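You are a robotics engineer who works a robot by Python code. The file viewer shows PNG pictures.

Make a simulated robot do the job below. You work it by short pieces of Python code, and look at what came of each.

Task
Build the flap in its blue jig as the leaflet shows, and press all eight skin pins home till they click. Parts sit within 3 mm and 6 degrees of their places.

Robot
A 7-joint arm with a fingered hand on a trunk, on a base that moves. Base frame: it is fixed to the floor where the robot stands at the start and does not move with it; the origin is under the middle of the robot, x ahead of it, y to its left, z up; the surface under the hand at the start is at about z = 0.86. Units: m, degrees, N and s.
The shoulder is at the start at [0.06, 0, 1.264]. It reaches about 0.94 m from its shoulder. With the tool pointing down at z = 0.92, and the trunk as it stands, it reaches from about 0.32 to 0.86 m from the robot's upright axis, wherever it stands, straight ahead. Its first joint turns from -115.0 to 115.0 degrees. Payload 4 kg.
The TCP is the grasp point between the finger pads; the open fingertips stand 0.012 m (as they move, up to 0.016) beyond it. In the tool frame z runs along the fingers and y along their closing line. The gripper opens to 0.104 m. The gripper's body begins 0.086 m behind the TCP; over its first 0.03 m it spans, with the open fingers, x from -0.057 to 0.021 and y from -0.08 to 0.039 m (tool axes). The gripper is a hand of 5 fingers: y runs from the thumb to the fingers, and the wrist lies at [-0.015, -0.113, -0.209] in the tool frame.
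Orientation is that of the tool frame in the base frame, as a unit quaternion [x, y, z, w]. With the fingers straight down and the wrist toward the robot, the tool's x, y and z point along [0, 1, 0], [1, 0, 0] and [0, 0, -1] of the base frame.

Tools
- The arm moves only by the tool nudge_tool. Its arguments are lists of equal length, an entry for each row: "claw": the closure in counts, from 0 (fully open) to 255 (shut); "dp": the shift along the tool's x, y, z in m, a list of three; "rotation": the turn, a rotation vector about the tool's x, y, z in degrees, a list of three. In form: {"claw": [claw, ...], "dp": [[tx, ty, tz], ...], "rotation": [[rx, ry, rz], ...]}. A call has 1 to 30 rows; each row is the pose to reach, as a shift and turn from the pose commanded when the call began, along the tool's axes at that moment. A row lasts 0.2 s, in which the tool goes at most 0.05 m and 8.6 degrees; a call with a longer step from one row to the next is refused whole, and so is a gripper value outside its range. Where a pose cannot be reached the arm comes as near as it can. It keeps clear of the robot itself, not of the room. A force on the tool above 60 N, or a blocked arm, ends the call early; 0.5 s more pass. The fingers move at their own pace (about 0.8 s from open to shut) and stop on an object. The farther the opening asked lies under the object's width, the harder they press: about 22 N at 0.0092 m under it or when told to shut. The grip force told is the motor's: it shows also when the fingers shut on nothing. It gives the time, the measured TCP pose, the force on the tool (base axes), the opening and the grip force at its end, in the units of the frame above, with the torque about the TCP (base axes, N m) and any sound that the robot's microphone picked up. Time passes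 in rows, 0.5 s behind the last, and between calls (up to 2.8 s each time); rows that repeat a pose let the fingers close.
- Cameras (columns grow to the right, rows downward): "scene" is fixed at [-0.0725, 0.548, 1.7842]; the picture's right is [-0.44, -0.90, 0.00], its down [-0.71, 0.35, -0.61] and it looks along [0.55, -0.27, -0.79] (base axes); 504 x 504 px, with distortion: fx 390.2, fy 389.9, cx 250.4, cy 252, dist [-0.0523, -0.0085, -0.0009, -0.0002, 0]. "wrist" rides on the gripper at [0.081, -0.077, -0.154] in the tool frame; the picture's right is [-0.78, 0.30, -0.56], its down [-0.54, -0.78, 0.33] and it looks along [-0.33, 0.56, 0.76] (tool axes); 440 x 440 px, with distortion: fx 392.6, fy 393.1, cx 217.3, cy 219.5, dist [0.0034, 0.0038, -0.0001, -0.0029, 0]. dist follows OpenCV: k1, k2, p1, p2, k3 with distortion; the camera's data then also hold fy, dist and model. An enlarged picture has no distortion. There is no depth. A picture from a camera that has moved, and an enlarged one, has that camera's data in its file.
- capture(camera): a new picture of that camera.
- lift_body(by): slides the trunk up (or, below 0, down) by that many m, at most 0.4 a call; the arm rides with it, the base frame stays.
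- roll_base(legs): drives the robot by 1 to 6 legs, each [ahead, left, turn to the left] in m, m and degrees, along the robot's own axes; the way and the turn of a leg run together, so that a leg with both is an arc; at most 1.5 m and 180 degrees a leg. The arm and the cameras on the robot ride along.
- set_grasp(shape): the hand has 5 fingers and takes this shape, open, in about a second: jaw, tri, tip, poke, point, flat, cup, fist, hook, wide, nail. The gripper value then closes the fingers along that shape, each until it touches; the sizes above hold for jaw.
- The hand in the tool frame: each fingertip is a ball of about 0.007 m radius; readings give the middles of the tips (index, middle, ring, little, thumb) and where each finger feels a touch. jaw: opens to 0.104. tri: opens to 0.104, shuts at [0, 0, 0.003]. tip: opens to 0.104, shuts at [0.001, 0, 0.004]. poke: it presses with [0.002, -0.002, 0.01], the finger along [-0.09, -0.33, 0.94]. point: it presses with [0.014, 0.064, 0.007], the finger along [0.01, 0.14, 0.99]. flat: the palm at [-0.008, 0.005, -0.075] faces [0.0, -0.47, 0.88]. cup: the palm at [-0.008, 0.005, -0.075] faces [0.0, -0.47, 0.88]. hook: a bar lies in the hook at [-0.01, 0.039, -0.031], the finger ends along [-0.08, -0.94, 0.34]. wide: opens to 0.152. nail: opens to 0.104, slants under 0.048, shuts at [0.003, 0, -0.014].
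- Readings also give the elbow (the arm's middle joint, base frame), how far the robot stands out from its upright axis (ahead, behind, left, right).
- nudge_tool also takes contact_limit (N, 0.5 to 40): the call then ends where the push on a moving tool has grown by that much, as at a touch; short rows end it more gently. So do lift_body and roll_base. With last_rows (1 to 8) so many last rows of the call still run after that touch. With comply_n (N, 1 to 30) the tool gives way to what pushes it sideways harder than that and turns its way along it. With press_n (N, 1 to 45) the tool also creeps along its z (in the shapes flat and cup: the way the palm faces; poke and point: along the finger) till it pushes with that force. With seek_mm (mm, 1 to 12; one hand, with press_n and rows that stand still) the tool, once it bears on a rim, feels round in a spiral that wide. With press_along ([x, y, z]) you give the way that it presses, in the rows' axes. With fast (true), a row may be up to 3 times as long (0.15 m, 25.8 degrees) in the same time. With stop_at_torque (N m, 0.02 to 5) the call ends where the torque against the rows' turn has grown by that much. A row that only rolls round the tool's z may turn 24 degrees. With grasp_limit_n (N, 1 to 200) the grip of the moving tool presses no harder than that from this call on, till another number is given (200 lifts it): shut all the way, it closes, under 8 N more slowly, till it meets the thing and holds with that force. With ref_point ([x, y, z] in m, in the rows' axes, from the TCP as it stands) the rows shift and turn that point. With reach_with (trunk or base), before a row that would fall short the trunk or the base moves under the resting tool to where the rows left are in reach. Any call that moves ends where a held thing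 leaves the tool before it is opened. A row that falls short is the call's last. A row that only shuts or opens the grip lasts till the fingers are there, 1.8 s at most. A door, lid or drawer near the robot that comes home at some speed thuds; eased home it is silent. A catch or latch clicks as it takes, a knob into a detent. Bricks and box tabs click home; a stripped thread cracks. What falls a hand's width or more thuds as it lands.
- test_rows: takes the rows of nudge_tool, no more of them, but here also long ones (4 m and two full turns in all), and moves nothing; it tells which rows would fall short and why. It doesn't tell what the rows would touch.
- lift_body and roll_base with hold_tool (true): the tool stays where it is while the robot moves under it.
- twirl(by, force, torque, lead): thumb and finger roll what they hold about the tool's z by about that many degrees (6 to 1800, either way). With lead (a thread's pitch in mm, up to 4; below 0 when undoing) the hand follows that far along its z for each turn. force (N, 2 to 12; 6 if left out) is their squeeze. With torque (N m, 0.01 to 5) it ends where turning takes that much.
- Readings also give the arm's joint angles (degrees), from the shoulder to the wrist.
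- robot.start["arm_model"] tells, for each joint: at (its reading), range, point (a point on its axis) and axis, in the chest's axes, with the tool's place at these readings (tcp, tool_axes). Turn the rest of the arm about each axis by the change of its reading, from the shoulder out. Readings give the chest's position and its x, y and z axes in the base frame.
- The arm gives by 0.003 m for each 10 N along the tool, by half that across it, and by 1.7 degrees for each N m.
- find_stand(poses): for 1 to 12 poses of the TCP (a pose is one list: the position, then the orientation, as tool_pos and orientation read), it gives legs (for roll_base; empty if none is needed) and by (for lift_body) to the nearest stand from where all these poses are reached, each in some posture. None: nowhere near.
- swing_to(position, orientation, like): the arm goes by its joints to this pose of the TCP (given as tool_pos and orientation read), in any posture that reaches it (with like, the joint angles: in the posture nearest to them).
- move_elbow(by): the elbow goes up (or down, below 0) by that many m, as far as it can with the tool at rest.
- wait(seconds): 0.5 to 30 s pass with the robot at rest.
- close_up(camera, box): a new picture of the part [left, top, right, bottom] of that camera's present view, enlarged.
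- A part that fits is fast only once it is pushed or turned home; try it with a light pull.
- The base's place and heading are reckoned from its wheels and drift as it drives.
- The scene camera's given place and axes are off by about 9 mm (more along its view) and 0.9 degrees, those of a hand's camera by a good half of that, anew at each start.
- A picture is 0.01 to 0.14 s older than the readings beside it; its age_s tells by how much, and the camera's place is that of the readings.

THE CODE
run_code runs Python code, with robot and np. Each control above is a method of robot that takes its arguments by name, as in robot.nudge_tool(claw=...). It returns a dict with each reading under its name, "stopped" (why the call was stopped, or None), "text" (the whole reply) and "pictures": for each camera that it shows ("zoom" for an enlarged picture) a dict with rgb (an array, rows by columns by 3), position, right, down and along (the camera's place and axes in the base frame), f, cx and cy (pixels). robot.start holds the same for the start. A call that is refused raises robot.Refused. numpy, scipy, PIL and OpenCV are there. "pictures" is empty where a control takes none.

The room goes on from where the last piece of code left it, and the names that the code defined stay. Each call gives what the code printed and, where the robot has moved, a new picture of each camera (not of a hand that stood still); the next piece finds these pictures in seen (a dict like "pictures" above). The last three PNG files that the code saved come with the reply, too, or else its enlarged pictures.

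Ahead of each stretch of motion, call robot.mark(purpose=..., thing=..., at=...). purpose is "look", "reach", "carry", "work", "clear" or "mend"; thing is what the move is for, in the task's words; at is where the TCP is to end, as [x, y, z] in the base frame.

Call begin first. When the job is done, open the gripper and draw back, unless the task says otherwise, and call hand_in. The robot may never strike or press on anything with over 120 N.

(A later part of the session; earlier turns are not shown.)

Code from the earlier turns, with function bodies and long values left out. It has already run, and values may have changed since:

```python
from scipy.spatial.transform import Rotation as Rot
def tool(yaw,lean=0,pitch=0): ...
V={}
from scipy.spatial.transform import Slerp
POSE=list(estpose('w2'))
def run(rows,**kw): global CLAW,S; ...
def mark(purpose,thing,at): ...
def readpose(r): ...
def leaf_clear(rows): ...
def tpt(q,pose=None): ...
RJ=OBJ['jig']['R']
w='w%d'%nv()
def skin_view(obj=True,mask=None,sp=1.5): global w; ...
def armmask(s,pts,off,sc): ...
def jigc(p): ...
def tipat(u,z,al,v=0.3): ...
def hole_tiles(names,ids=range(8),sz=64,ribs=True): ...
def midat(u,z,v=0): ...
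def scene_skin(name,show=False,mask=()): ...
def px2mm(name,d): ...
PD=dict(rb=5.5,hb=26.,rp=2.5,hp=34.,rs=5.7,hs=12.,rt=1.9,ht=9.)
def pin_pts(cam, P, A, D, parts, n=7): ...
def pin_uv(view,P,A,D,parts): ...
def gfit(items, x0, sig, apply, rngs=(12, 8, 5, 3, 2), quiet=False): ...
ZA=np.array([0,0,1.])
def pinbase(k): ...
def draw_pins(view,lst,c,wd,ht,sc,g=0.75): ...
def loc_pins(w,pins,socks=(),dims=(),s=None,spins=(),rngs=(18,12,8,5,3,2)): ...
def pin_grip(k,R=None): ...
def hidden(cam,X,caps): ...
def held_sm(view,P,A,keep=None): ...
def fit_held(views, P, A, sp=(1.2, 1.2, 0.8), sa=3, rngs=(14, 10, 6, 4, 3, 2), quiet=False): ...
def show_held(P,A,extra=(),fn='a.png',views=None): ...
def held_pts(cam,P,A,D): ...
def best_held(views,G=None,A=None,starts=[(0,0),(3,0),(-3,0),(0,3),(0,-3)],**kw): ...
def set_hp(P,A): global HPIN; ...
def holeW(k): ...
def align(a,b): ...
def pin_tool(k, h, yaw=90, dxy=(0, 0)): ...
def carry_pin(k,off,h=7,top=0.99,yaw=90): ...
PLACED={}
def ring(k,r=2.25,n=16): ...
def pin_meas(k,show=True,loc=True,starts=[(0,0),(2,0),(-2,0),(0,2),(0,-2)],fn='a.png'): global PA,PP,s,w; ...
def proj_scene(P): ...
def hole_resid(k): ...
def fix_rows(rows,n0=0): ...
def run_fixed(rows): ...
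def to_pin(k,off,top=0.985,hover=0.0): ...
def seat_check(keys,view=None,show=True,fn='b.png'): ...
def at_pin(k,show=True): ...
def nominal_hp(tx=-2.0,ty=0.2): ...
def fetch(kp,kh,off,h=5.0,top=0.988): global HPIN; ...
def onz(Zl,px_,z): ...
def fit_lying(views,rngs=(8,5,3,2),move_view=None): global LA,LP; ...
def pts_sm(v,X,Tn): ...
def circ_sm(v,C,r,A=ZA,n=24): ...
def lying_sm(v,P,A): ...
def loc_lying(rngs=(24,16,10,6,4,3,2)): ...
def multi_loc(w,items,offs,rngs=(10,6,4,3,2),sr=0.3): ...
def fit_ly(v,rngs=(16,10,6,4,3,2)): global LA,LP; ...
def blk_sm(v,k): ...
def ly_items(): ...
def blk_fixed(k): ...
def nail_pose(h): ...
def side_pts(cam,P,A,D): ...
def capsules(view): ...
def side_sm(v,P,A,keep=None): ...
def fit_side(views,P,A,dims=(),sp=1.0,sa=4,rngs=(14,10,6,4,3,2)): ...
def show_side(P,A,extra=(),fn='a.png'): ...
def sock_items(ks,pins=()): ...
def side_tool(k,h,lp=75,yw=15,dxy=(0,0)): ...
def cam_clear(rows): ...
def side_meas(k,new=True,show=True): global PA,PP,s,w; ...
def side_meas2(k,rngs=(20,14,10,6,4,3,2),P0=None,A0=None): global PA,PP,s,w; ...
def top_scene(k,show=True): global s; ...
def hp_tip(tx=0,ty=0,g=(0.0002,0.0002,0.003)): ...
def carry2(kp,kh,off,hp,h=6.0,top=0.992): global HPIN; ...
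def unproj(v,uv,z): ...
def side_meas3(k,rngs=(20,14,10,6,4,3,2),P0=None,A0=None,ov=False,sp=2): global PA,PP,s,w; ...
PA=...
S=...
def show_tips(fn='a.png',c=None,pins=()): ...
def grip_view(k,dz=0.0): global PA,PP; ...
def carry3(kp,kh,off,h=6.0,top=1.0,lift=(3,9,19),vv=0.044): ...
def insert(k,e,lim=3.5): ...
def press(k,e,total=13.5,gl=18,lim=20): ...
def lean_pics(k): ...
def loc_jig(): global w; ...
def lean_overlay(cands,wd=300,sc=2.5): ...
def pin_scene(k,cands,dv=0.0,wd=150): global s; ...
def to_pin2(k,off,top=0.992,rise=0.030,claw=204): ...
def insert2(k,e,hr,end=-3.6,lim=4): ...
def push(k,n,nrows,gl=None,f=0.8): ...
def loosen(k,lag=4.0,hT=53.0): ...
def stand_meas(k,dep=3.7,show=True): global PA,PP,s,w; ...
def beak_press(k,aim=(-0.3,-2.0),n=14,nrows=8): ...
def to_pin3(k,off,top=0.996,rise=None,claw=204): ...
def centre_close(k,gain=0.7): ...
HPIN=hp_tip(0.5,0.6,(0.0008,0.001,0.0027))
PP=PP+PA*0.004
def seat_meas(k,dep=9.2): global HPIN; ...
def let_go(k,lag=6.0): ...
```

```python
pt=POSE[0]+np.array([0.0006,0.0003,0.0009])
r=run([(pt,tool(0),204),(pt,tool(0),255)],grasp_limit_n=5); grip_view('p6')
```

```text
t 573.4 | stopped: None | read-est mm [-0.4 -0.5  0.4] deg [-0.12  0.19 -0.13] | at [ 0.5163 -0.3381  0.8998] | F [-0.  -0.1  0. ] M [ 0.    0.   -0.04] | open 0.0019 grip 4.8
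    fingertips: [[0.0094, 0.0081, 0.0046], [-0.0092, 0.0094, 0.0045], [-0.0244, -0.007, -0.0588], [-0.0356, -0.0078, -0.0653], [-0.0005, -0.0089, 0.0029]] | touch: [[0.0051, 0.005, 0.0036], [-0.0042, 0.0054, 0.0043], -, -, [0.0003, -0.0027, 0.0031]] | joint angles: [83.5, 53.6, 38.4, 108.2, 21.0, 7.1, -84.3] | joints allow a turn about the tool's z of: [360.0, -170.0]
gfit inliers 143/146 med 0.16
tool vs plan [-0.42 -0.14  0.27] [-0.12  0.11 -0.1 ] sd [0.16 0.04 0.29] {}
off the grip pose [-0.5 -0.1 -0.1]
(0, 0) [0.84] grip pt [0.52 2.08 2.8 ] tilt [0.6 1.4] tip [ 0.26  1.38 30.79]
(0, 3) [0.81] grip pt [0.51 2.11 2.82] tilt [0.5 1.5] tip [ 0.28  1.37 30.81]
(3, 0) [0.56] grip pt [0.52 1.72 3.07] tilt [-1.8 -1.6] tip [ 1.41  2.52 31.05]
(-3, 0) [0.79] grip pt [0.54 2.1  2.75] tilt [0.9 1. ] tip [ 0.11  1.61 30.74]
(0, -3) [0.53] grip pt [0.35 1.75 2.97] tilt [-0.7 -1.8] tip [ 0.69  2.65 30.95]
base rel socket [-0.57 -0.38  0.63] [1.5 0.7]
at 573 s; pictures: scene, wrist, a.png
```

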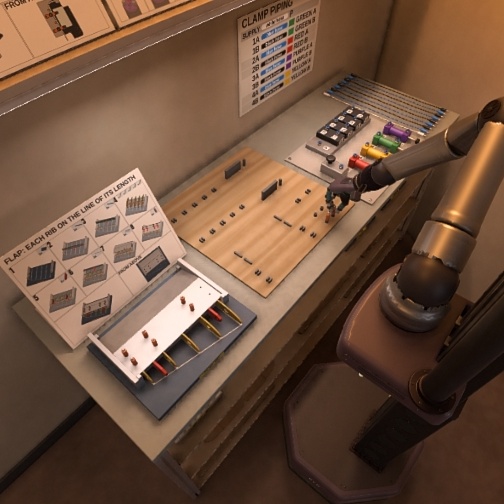

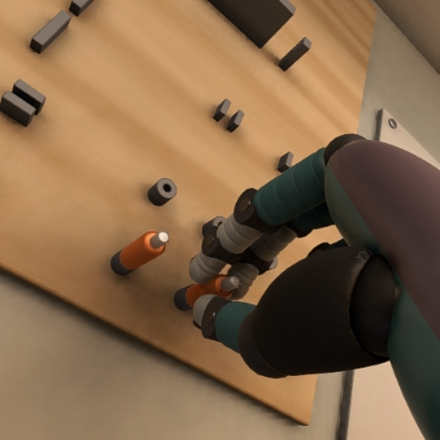

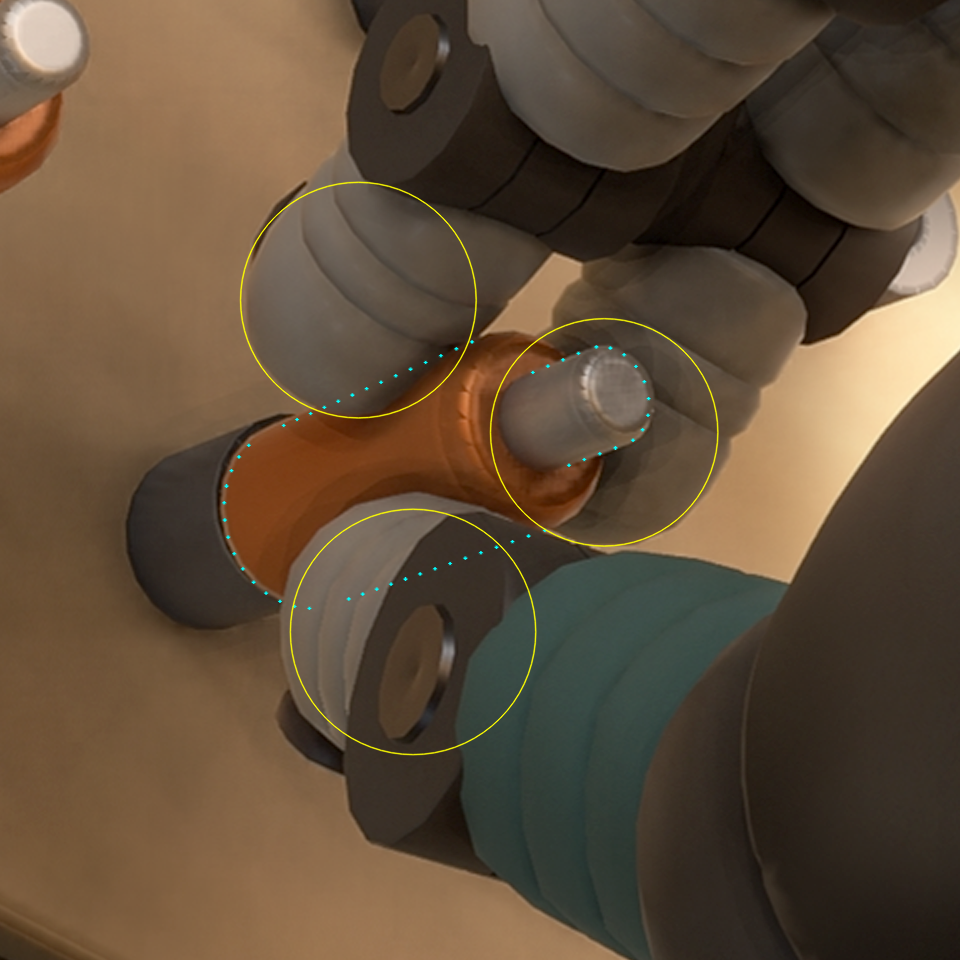

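```python
set_hp(PP,PA); p0,R1=POSE[0].copy(),POSE[1].copy()
mark('carry','skin pin',pin_tool(4,6)[0])
r=run([(p0+[0,0,z/1000],R1,255) for z in (1.5,3,4.5,6)])
grip_view('p6')
```

```text
t 574.6 | stopped: None | read-est mm [ 0.6 -0.5  0.1] deg [-0.    0.08 -0.03] | at [ 0.5159 -0.3382  0.9061] | F [0.1 0.2 0.6] M [0.04 0.01 0.  ] | open 0.0007 grip 5.0
    fingertips: [[0.0094, 0.0081, 0.0046], [-0.0092, 0.0094, 0.0045], [-0.0256, -0.0061, -0.0641], [-0.0379, -0.0063, -0.0689], [0.0, -0.0078, 0.003]] | touch: [[0.0059, 0.0058, 0.0048], [-0.0052, 0.0066, 0.0048], -, -, [-0.0007, -0.003, 0.0031]] | joint angles: [83.2, 52.7, 38.3, 108.2, 21.2, 7.8, -83.7] | joints allow a turn about the tool's z of: [360.0, -170.0]
gfit inliers 160/165 med 0.17
tool vs plan [ 1.09  0.02 -0.78] [-0.01  0.01  0.03] sd [0.14 0.05 0.27] {}
off the grip pose [ 0.6 -0.1  5.1]
(0, 0) [0.35] grip pt [0.46 1.82 2.96] tilt [-0.3  0.6] tip [ 0.62  1.53 30.96]
(0, 3) [0.73] grip pt [0.71 2.35 2.79] tilt [0.4 2.1] tip [ 0.53  1.3  30.77]
(3, 0) [0.55] grip pt [0.28 1.82 2.9 ] tilt [-2.4  0.2] tip [ 1.44  1.71 30.88]
(-3, 0) [0.89] grip pt [0.81 2.36 2.74] tilt [0.5 1.3] tip [ 0.55  1.73 30.73]
(0, -3) [0.55] grip pt [0.21 1.81 2.84] tilt [-1.5 -1. ] tip [ 0.96  2.3  30.82]
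base rel socket [ 0.85 -0.07  5.91] [1.4 0.6]
at 575 s; pictures: scene, wrist, a.png
```

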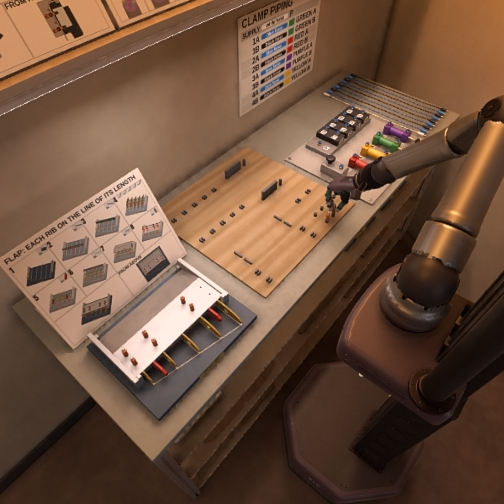

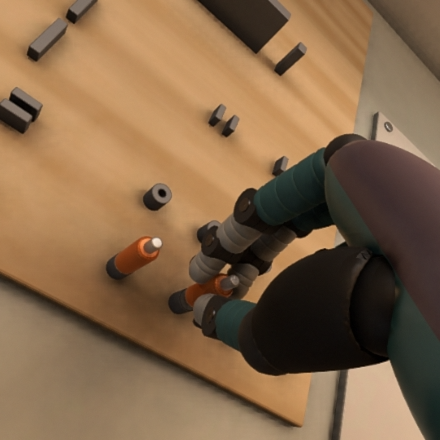

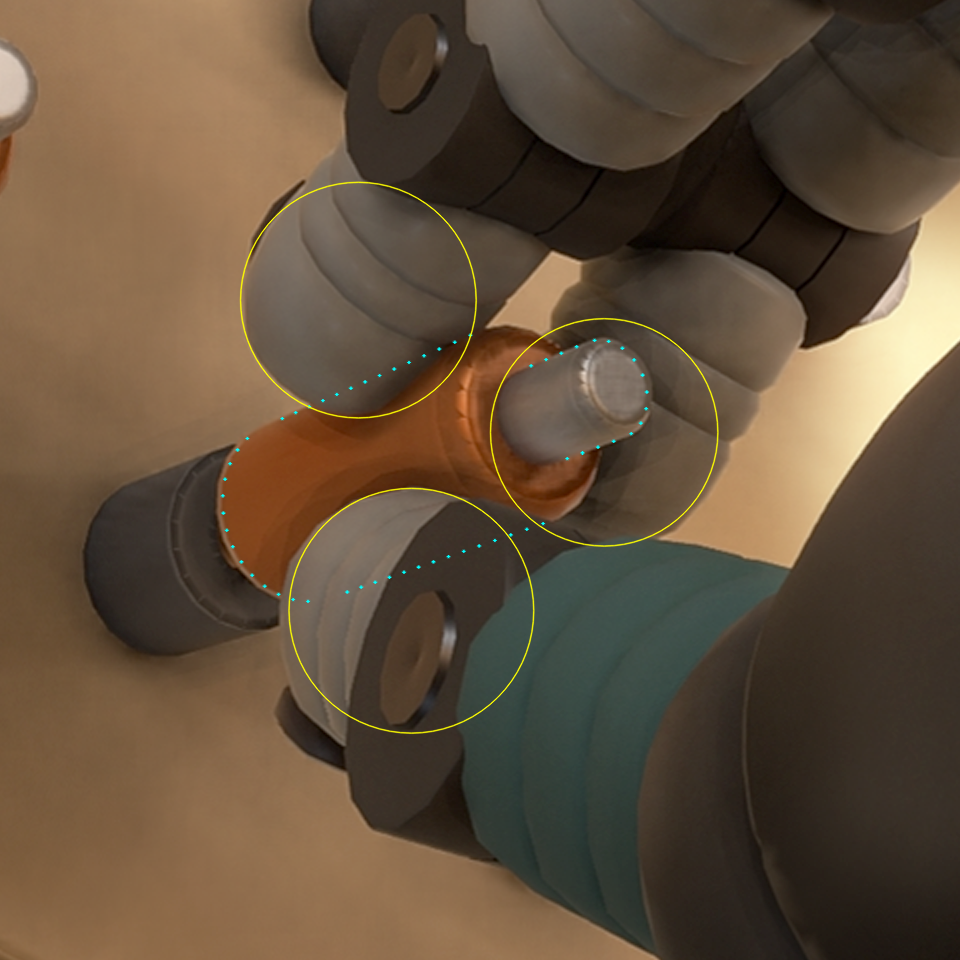

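```python
KW={}
def run_fixed(rows):
    assert len(rows)<=30 and leaf_clear(rows)>0.02,(len(rows),leaf_clear(rows))
    kw=dict(KW); KW.clear(); r=run(fix_rows(rows),**kw)
    if not r['stopped']: POSE[0]=rows[-1][0].copy(); print('   lands read-est',((readpose(S)[0]-POSE[0])*1000).round(1))
    return r
HPIN=hp_tip(0.3,1.3,(0.0009,0.002,0.0026)); KW['grasp_limit_n']=3.3
r=carry3('p6',4,np.array([-0.003,0.0016,-0.0014]),h=6)
if not r['stopped']:
    e=pin_meas(4); hr=hole_resid(4); print(hr)
```

```text
24 [(0, 910), (0, 916), (0, 926), (0, 935), (1, 954), (22, 966), (49, 977), (82, 979), (116, 980)] [(99, 992), (65, 993), (35, 989), (11, 978), (0, 966), (0, 958), (0, 954)]
clear of other pins 0.015
landing error removed mm [-1.7  0.4 -1.2]
t 580.5 | stopped: None | read-est mm [-1.2 -0.3 -1.5] deg [-0.31 -0.08 -0.15] | at [0.6318 0.1706 0.9554] | F [-0.3  0.1 -0.2] M [-0.02 -0.02  0.01] | open 0.0013 grip 3.5
    fingertips: [[0.0089, 0.0081, 0.0049], [-0.0092, 0.0094, 0.0045], [-0.0255, -0.0055, -0.0611], [-0.0377, -0.0075, -0.0674], [-0.0008, -0.0092, 0.0026]] | touch: [[0.0045, 0.0045, 0.0049], [-0.0051, 0.007, 0.0037], -, -, [-0.001, -0.0029, 0.0028]] | joint angles: [20.5, 56.9, 44.7, 89.9, 3.0, 38.3, -86.1] | joints allow a turn about the tool's z of: [90.0, -130.0]
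   lands read-est [ 0.5 -0.7 -0.3]
w220/skin 437/454 0.31  w220/jig 608/817 0.52  w220/rib1 31/111 0.63  w220/rib2 143/167 0.41  w220/rib4 23/130 0.75  w220/rib5 97/119 0.86  w220/h1 9/42 0.96  w220/h2 103/134 0.79
w220 corr [-3.1  2.5 -2. ] [ 0.15  0.34 -0.13] sd [0.05 0.04 0.12]
 score 0.84 tool vs plan mm [ 0.03  0.94 -0.09] deg [-0.11  0.23 -0.33]
(0, 0) [0.74 0.83] grip pt [0.17 1.77 2.83] tilt [2.  1.1] tip [-0.82  1.22 30.81]
(2, 0) [0.72 0.86] grip pt [0.19 1.78 2.91] tilt [2.2 0.8] tip [-0.88  1.41 30.89]
(-2, 0) [0.82 0.79] grip pt [0.16 1.76 2.81] tilt [1.9 1.3] tip [-0.78  1.1  30.78]
(0, 2) [0.75 0.79] grip pt [0.17 1.78 2.83] tilt [1.9 1.1] tip [-0.78  1.23 30.81]
(0, -2) [0.76 0.86] grip pt [0.19 1.76 2.85] tilt [2.2 1. ] tip [-0.88  1.28 30.83]
tip rel hole [2.09 0.11 5.37] pin tilt [-1.6 -0.2] OFF [-0.0031  0.0025 -0.002 ]
[-0.0753  0.5969]
at 580 s; pictures: scene, wrist, a.png
```

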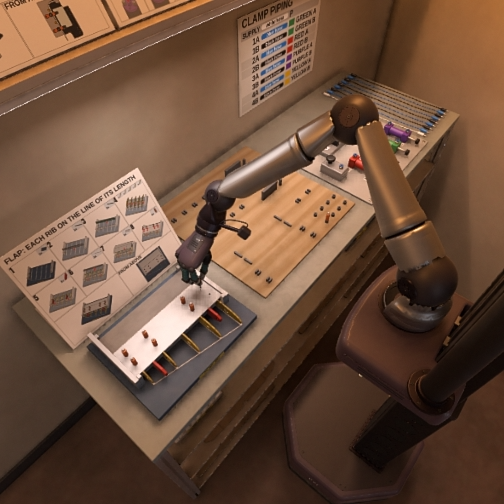

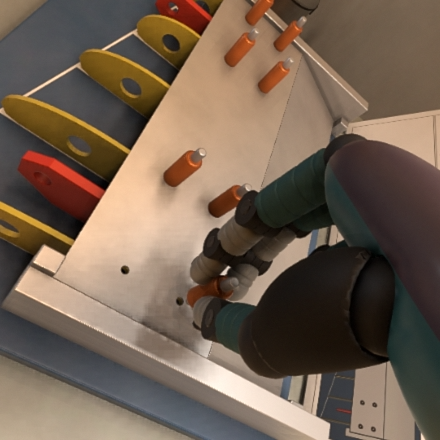

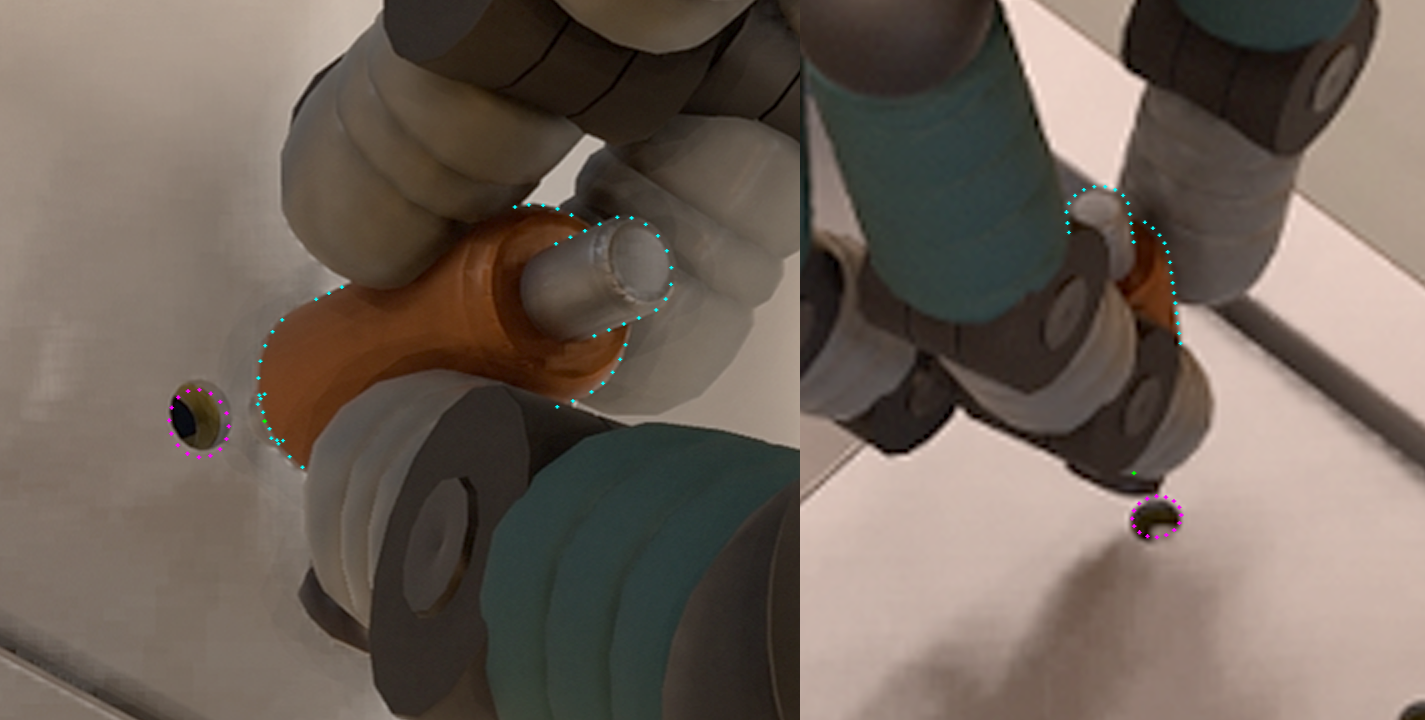

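```python
def insert3(k,e,hr,end=-3.6):
    R1=POSE[1].copy(); Rh=pin_tool(k,0)[1]; sl_=Slerp([0,1],Rot.from_matrix(np.array([R1,Rh]))); tip_t=HPIN[0]-HPIN[1]*PD['ht']/1000
    hs=[e[2]-0.8,e[2]-2.2]; fs=[0.6,1.0]; h=hs[-1]
    while h>end: h=max(h-1.7,end); hs.append(h); fs.append(1.0)
    rows=[]
    for h,f in zip(hs,fs):
        R=sl_(f).as_matrix(); rows.append((holeW(k)+RJ@np.r_[e[:2]*(1-f)+hr*f,h]/1000-R@tip_t,R,255))
    mark('carry','skin pin',rows[-1][0]); return run(rows,contact_limit=4)
r=insert3(4,e,hr*0.8)
e=pin_meas(4)
```

```text
t 582.1 | stopped: None | read-est mm [-0.7  0.8  0.6] deg [-0.21 -0.38  0.21] | at [0.6293 0.1717 0.9449] | F [-0.6  1.   2.7] M [ 0.01  0.02 -0.01] | open 0.0014 grip 3.5
    fingertips: [[0.0089, 0.0081, 0.0049], [-0.0092, 0.0094, 0.0045], [-0.0255, -0.0055, -0.0611], [-0.0377, -0.0075, -0.0674], [-0.0008, -0.0092, 0.0026]] | touch: [[0.0054, 0.0057, 0.0054], [-0.0051, 0.0065, 0.0053], -, -, [-0.0013, -0.003, 0.0027]] | joint angles: [19.6, 58.2, 44.0, 88.4, 2.8, 39.8, -85.6] | joints allow a turn about the tool's z of: [260.0, -130.0]
w221/skin 413/427 0.24  w221/jig 602/779 0.55  w221/rib1 30/104 0.66  w221/rib2 142/170 0.41  w221/rib4 31/124 0.69  w221/rib5 96/119 0.85  w221/h1 6/33 1.50  w221/h2 102/136 0.80
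w221 corr [-2.9  0.5 -1. ] [ 0.14  0.38 -0.21] sd [0.05 0.04 0.12]
 score 0.84 tool vs plan mm [ 0.92 -1.02  0.71] deg [ 0.01 -0.03 -0.05]
(0, 0) [0.8  0.79] grip pt [0.02 1.86 2.73] tilt [1.5 0.4] tip [-0.72  1.64 30.72]
(2, 0) [0.82 0.76] grip pt [0.02 1.87 2.74] tilt [1.5 0.4] tip [-0.73  1.69 30.73]
(-2, 0) [0.79 0.82] grip pt [0.02 1.86 2.73] tilt [1.5 0.5] tip [-0.7   1.62 30.72]
(0, 2) [0.8  0.79] grip pt [0.02 1.87 2.72] tilt [1.5 0.5] tip [-0.7   1.64 30.71]
(0, -2) [0.77 0.79] grip pt [0.03 1.86 2.75] tilt [1.6 0.4] tip [-0.76  1.65 30.74]
tip rel hole [ 0.03  0.58 -2.17] pin tilt [ 0.7 -0.5] OFF [-0.0029  0.0005 -0.001 ]
at 582 s; pictures: scene, wrist, a.png
```

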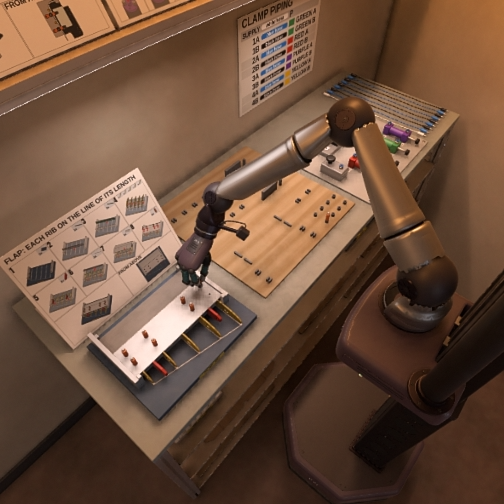

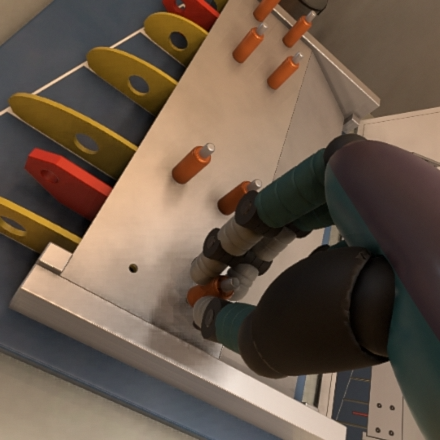

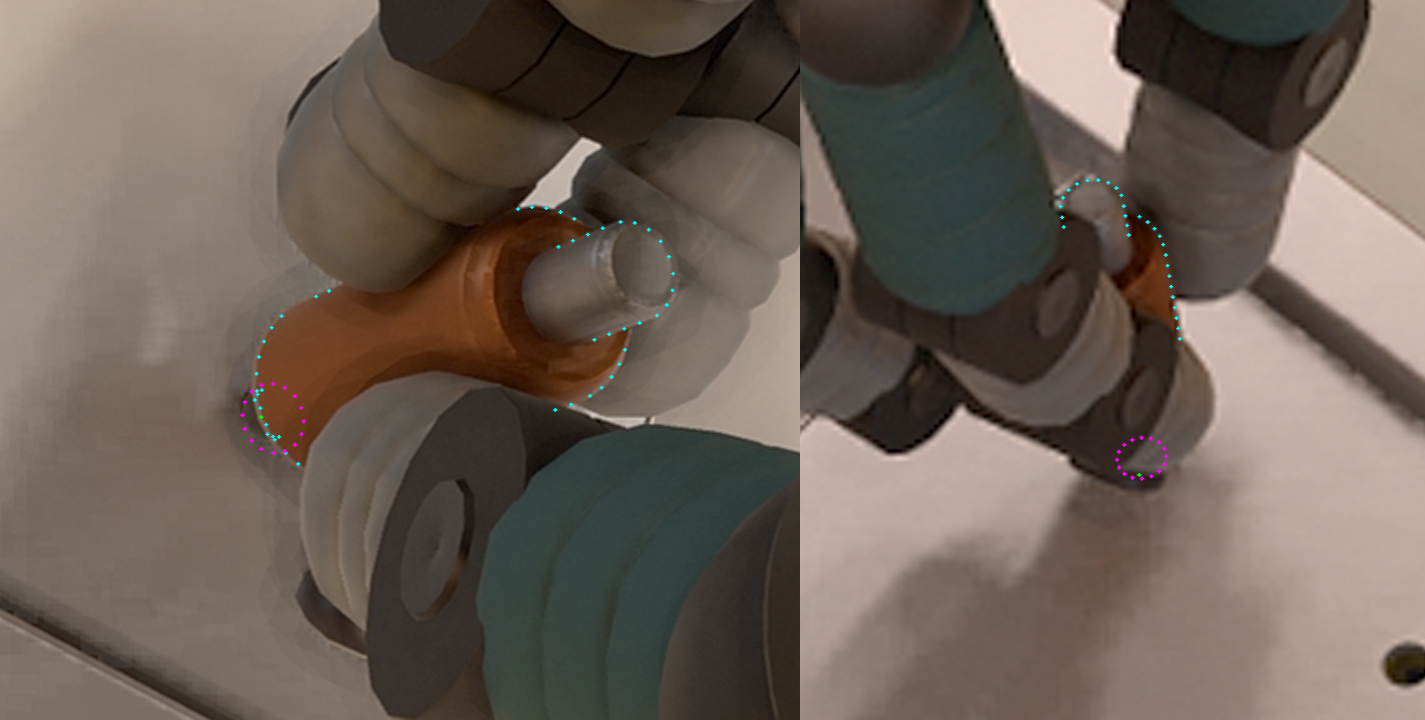

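```python
r=push(4,11,6,gl=5.5,f=1.0)
e=pin_meas(4,starts=[(0,0),(-2,0),(0,2),(2,0),(-3,1)])
```

```text
pinch off axis [ 0.35  0.35 25.83]
t 583.6 | stopped: None | read-est mm [0. 0. 0.] deg [0. 0. 0.] | at [0.6296 0.1718 0.9414] | F [-0.3  0.1  7.2] M [ 0.02  0.01 -0.01] | open 0.0014 grip 5.9
    mean force: [0.05, 0.09, 6.52] | fingertips: [[0.0088, 0.0069, 0.0034], [-0.0092, 0.0094, 0.0045], [-0.0256, -0.0051, -0.0633], [-0.0364, -0.0052, -0.0698], [-0.0008, -0.0092, 0.0026]] | touch: [[0.0047, 0.0046, 0.0037], [-0.0045, 0.0051, 0.0048], -, -, [-0.0008, -0.0029, 0.0033]] | joint angles: [19.5, 58.8, 43.8, 88.4, 2.6, 39.2, -85.9] | joints allow a turn about the tool's z of: [90.0, -130.0]
w222/skin 408/419 0.23  w222/jig 611/786 0.56  w222/rib1 30/106 0.70  w222/rib2 143/172 0.42  w222/rib4 26/124 0.77  w222/rib5 98/119 0.88  w222/h1 6/20 0.82  w222/h2 106/139 0.75
w222 corr [-3.2  0.7 -1.4] [ 0.07  0.35 -0.1 ] sd [0.04 0.04 0.12]
 score 0.85 tool vs plan mm [ 0.01 -0.04  0.08] deg [ 0.07  0.29 -0.2 ]
(0, 0) [0.64 0.78] grip pt [0.19 2.23 1.74] tilt [1.2 1.8] tip [-0.42  1.37 29.72]
(-2, 0) [0.65 0.86] grip pt [0.05 2.24 1.7 ] tilt [1.6 2.1] tip [-0.73  1.2  29.67]
(0, 2) [0.63 0.77] grip pt [0.14 2.5  1.93] tilt [1.1 0.9] tip [-0.41  2.05 29.92]
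(2, 0) [0.68 0.72] grip pt [0.08 2.43 2.09] tilt [2.2 0.3] tip [-1.    2.27 30.07]
(-3, 1) [0.64 0.86] grip pt [0.11 2.19 1.66] tilt [1.3 2.4] tip [-0.55  1.   29.63]
tip rel hole [ 0.2   0.47 -5.81] pin tilt [0.4 1.1] OFF [-0.0032  0.0007 -0.0014]
at 584 s; pictures: scene, wrist, a.png
```

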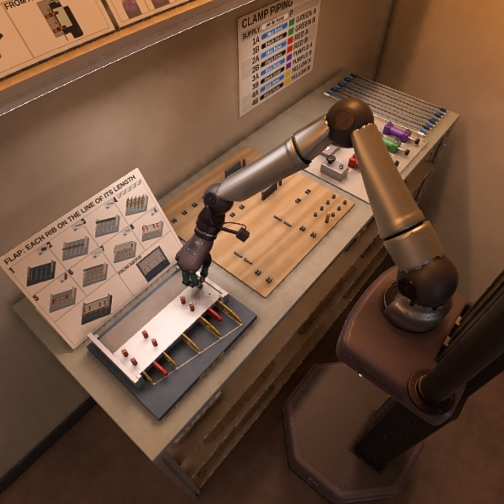

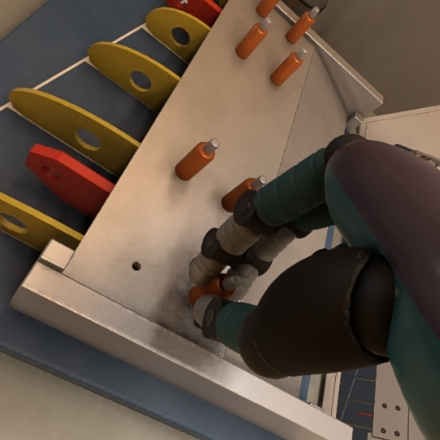

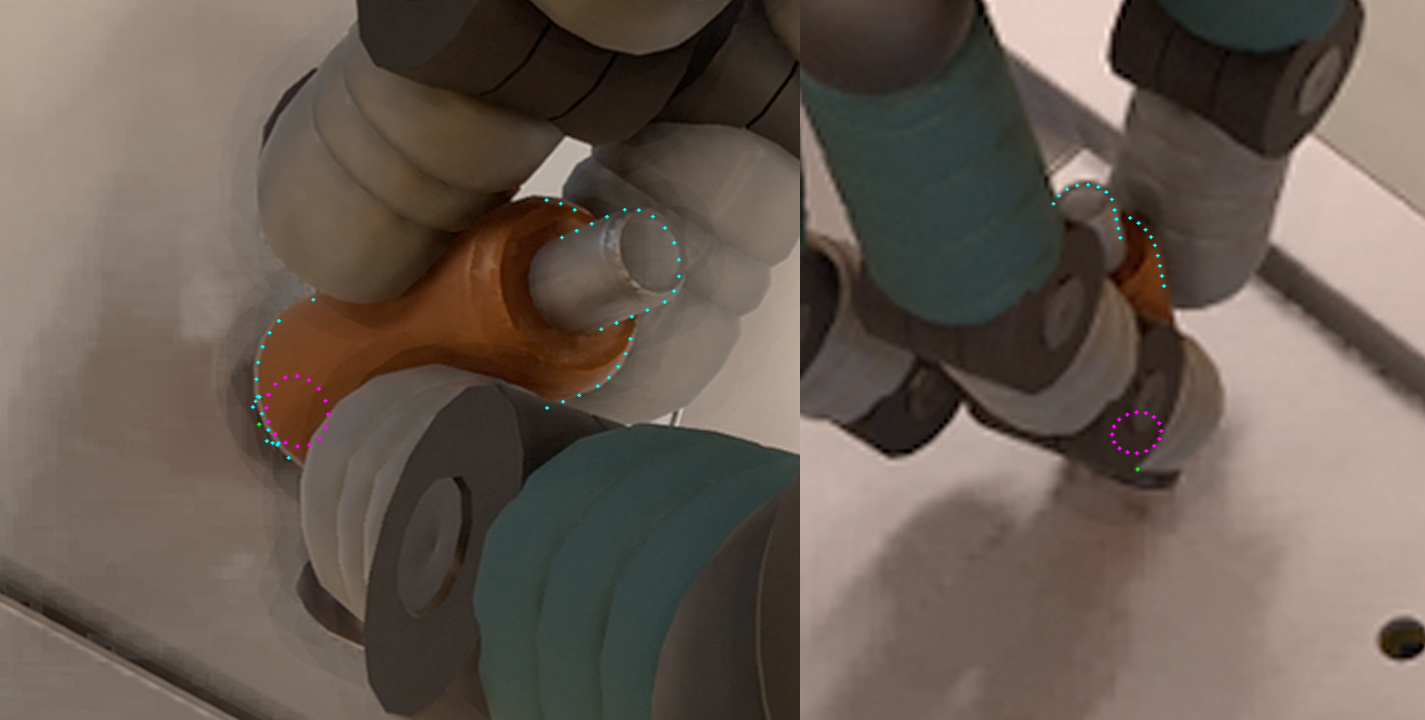

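```python
r=push(4,15,5,gl=9.5,f=0.8)
e=seat_meas(4,9.2 if S.get('heard') else 7)
```

```text
pinch off axis [ 0.41  0.98 22.18]
t 584.9 | stopped: None | read-est mm [0. 0. 0.] deg [0. 0. 0.] | at [0.6276 0.1702 0.9364] | F [-0.  -0.3  9.1] M [ 0.05 -0.03  0.02] | open 0.0017 grip 8.8
    mean force: [0.3, -0.37, 7.81] | fingertips: [[0.0096, 0.009, 0.0038], [-0.0097, 0.0083, 0.0032], [-0.0255, -0.0042, -0.0651], [-0.0374, -0.0063, -0.0701], [-0.0011, -0.0072, 0.0033]] | touch: [[0.006, 0.0051, 0.0042], [-0.006, 0.0045, 0.0057], -, -, [-0.001, -0.0019, 0.0029]] | joint angles: [19.6, 59.5, 43.7, 88.3, 2.4, 38.9, -86.3] | joints allow a turn about the tool's z of: [90.0, -130.0] | heard: snap
w223/skin 388/398 0.22  w223/jig 613/793 0.54  w223/rib1 32/104 0.64  w223/rib2 142/175 0.37  w223/rib4 30/119 1.89  w223/rib5 99/122 0.78  w223/h1 0/3 1.82  w223/h2 106/143 0.81
w223 corr [-2.   0.8 -1.7] [ 0.03  0.37 -0.12] sd [0.04 0.04 0.12]
 score 0.87 tool vs plan mm [ 1.62  0.34 -0.53] deg [ 0.08  0.33 -0.18]
(0, 0) [0.49 0.5 ] grip pt [-0.69  2.73  0.08] tilt [1.6 1.4] tip [-1.45  2.04 28.06]
(2, 0) [0.6  0.53] grip pt [-0.4   2.88  0.12] tilt [ 0.  -0.4] tip [-0.42  3.09 28.12]
(-2, 0) [0.4  0.78] grip pt [-0.72  2.77  0.1 ] tilt [3.6 3.1] tip [-2.46  1.27 28.01]
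(0, 2) [0.56 0.54] grip pt [-0.55  2.85 -0.06] tilt [-0.9 -0.1] tip [-0.1   2.91 27.94]
(0, -2) [0.38 0.66] grip pt [-1.08  3.12 -0.09] tilt [7.6 1.8] tip [-4.79  2.23 27.65]
tip rel hole [ 1.64 -0.77 -9.82] pin tilt [-1.5  2. ] OFF [-0.002   0.0008 -0.0017]
at 585 s; pictures: scene, wrist, a.png
```

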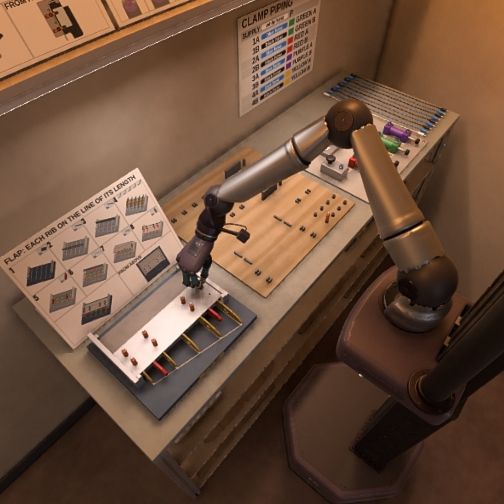

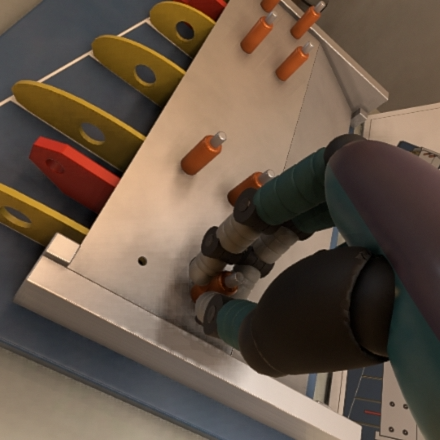

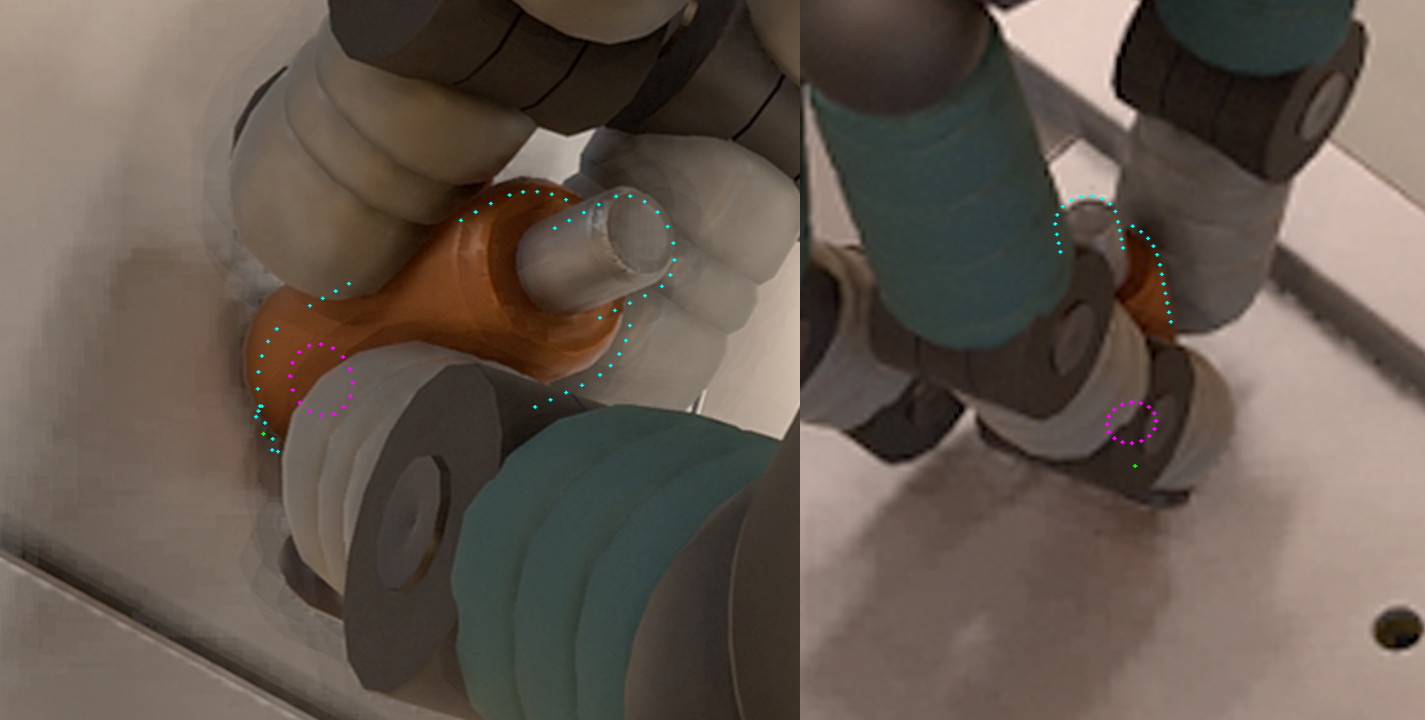

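```python
let_go(4,lag=7.0)
r=to_pin3('p5',np.array([0.0022,-0.0021,-0.0026]),top=0.990,rise=0.040)
seat_check([3,2,1,7,6,5,4])
```

```text
t 586.0 | stopped: None | read-est mm [ 1.6  0.1 -5.3] deg [-0.17 -0.2   0.29] | at [0.6292 0.1705 0.9429] | F [-0.1  0.8  0.9] M [-0.01  0.   -0.01] | open 0.0209 grip 0.0
    fingertips: [[0.0094, 0.0178, 0.0042], [-0.0091, 0.0187, 0.0036], [-0.0255, -0.0064, -0.0595], [-0.0372, -0.0079, -0.0647], [-0.0002, -0.0179, 0.0033]] | joint angles: [19.5, 59.1, 43.7, 88.5, 2.4, 39.1, -86.0] | joints allow a turn about the tool's z of: [90.0, -130.0]
22 [(0, 945, 204), (0, 962, 204), (6, 978, 204), (39, 987, 204), (72, 989, 204), (104, 987, 204)] [(89, 968), (57, 966), (28, 954), (3, 938), (0, 926), (0, 914), (0, 904), (0, 900)]
landing error removed mm [ 2.8 -1.9  1.4]
t 591.5 | stopped: None | read-est mm [ 2.5 -1.5  1.2] deg [-0.17 -0.38  0.64] | at [ 0.5135 -0.2983  0.8988] | F [-0.4 -0.3 -0.4] M [ 0.   -0.02 -0.03] | open 0.0221 grip 0.1
    fingertips: [[0.0094, 0.0178, 0.0042], [-0.0091, 0.0187, 0.0036], [-0.0249, -0.0064, -0.0566], [-0.0366, -0.0081, -0.0618], [-0.0002, -0.0179, 0.0033]] | joint angles: [84.1, 53.4, 41.6, 114.0, 18.4, 1.5, -81.4] | joints allow a turn about the tool's z of: [360.0, -180.0]
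   lands read-est [-0.3  0.3 -0.2]
gfit inliers 110/113 med 0.18
tool vs plan [-0.31  0.   -0.45] [-0.05 -0.42  0.41] sd [0.27 0.1  0.43] {}
OFF [ 0.002  -0.0033 -0.0028] off the grip pose [-0.3  0.  -0.5]
pin in hand [0.59 2.   3.06]
(18, 130) base rel hole [0.05 0.19 0.89] tilt [-0.5  0.3]
(18, 65) base rel hole [0.04 0.09 0.78] tilt [-0.   0.2]
(18, -65) base rel hole [0.11 0.13 1.1 ] tilt [-0.9  0.2]
(52, 130) base rel hole [0.02 0.02 0.64] tilt [-0.1 -0.3]
(52, 65) base rel hole [0.08 0.16 1.61] tilt [-1.1  0.1]
(52, -65) base rel hole [0.06 0.1  0.31] tilt [0.  0.3]
(52, -130) base rel hole [ 0.04  0.05 -0.  ] tilt [-0.  0.]
at 592 s; pictures: scene, wrist, a.png, b.png
```

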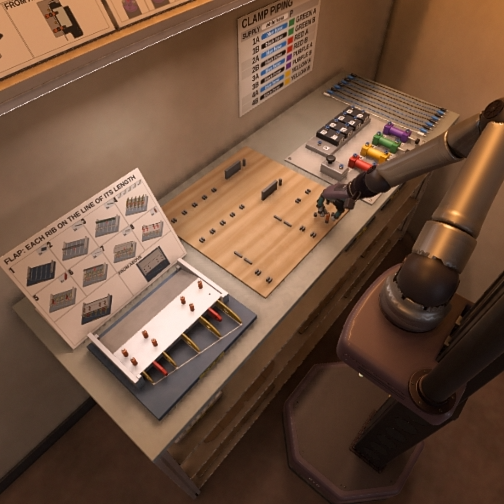

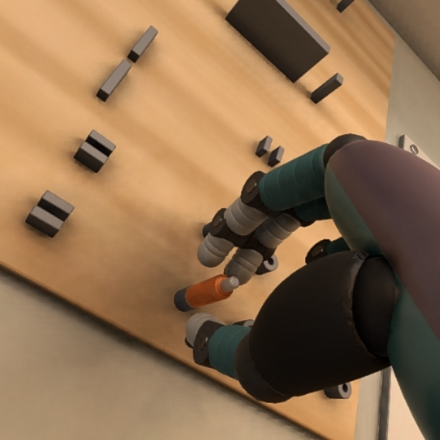

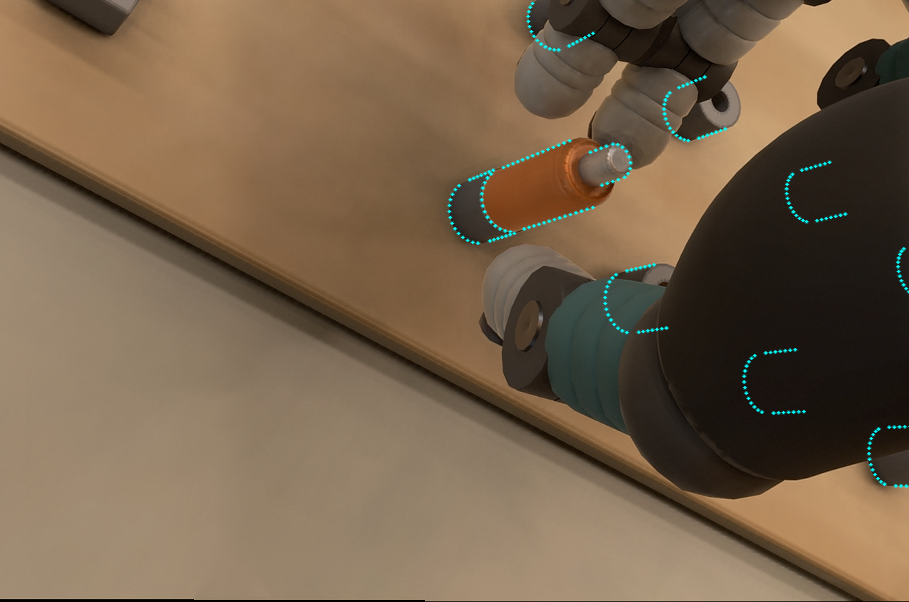

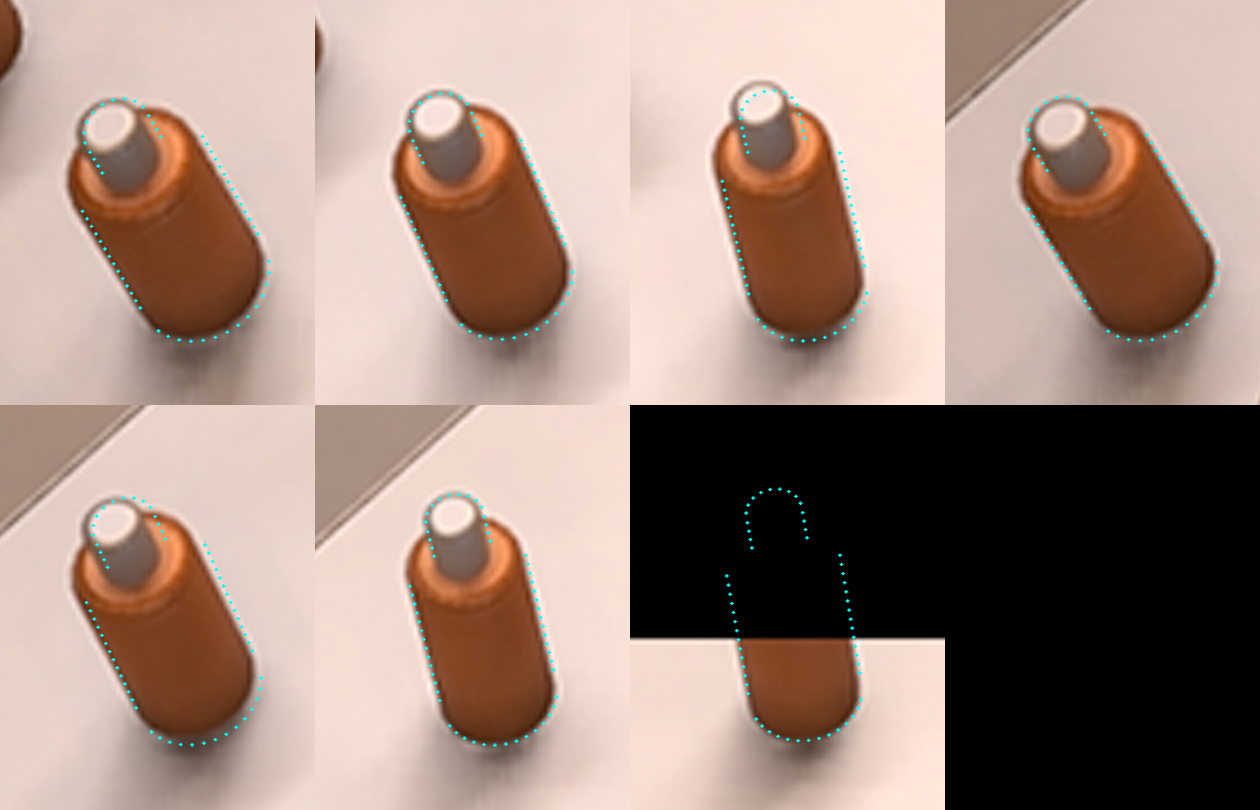

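```python
pt=POSE[0]+np.array([0.0008,0.0002,0.0003])
r=run([(pt,tool(0),204),(pt,tool(0),255)],grasp_limit_n=4.5)
skin_view(); POSE[0]=pt; V[w]['mask']=[]
PP,PA=best_held([w],tpt([0.0003,0.0015,0.003]),ZA,starts=[(0,0),(0,3),(3,0),(-3,0),(0,-3)],sp=(0.8,0.8,0.6),sa=3); show_tips(pins=[(PP,PA)])
```

```text
t 593.2 | stopped: None | read-est mm [ 1.3 -2.4  0.1] deg [-0.09  0.35  0.03] | at [ 0.5168 -0.2999  0.9   ] | F [-0.1 -0.7  0.5] M [-0.03 -0.02  0.01] | open 0.0041 grip 3.1
    fingertips: [[0.0088, 0.0079, 0.0047], [-0.0091, 0.007, 0.0046], [-0.0252, -0.0062, -0.0593], [-0.0361, -0.0077, -0.0647], [-0.0001, -0.0108, 0.0034]] | touch: [[0.005, 0.0035, 0.0036], [-0.0043, 0.0037, 0.0043], -, -, [0.0006, -0.0053, 0.0035]] | joint angles: [82.5, 52.5, 40.4, 113.7, 19.2, 1.9, -80.4] | joints allow a turn about the tool's z of: [360.0, -180.0]
(0, 0) [0.63] grip pt [0.51 0.4  3.38] tilt [-0.2 -1.3] tip [ 0.59  1.02 31.37]
(0, 3) [0.6] grip pt [0.47 0.92 3.28] tilt [0.5 1.6] tip [ 0.22  0.14 31.27]
(3, 0) [0.8] grip pt [0.32 0.47 3.29] tilt [-0.8 -0.6] tip [ 0.71  0.77 31.29]
(-3, 0) [0.62] grip pt [0.56 0.61 3.26] tilt [0.8 0.3] tip [ 0.17  0.44 31.25]
(0, -3) [0.65] grip pt [0.54 0.38 3.35] tilt [-0.2 -1.3] tip [ 0.64  1.04 31.34]
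at 593 s; pictures: scene, wrist, a.png
```

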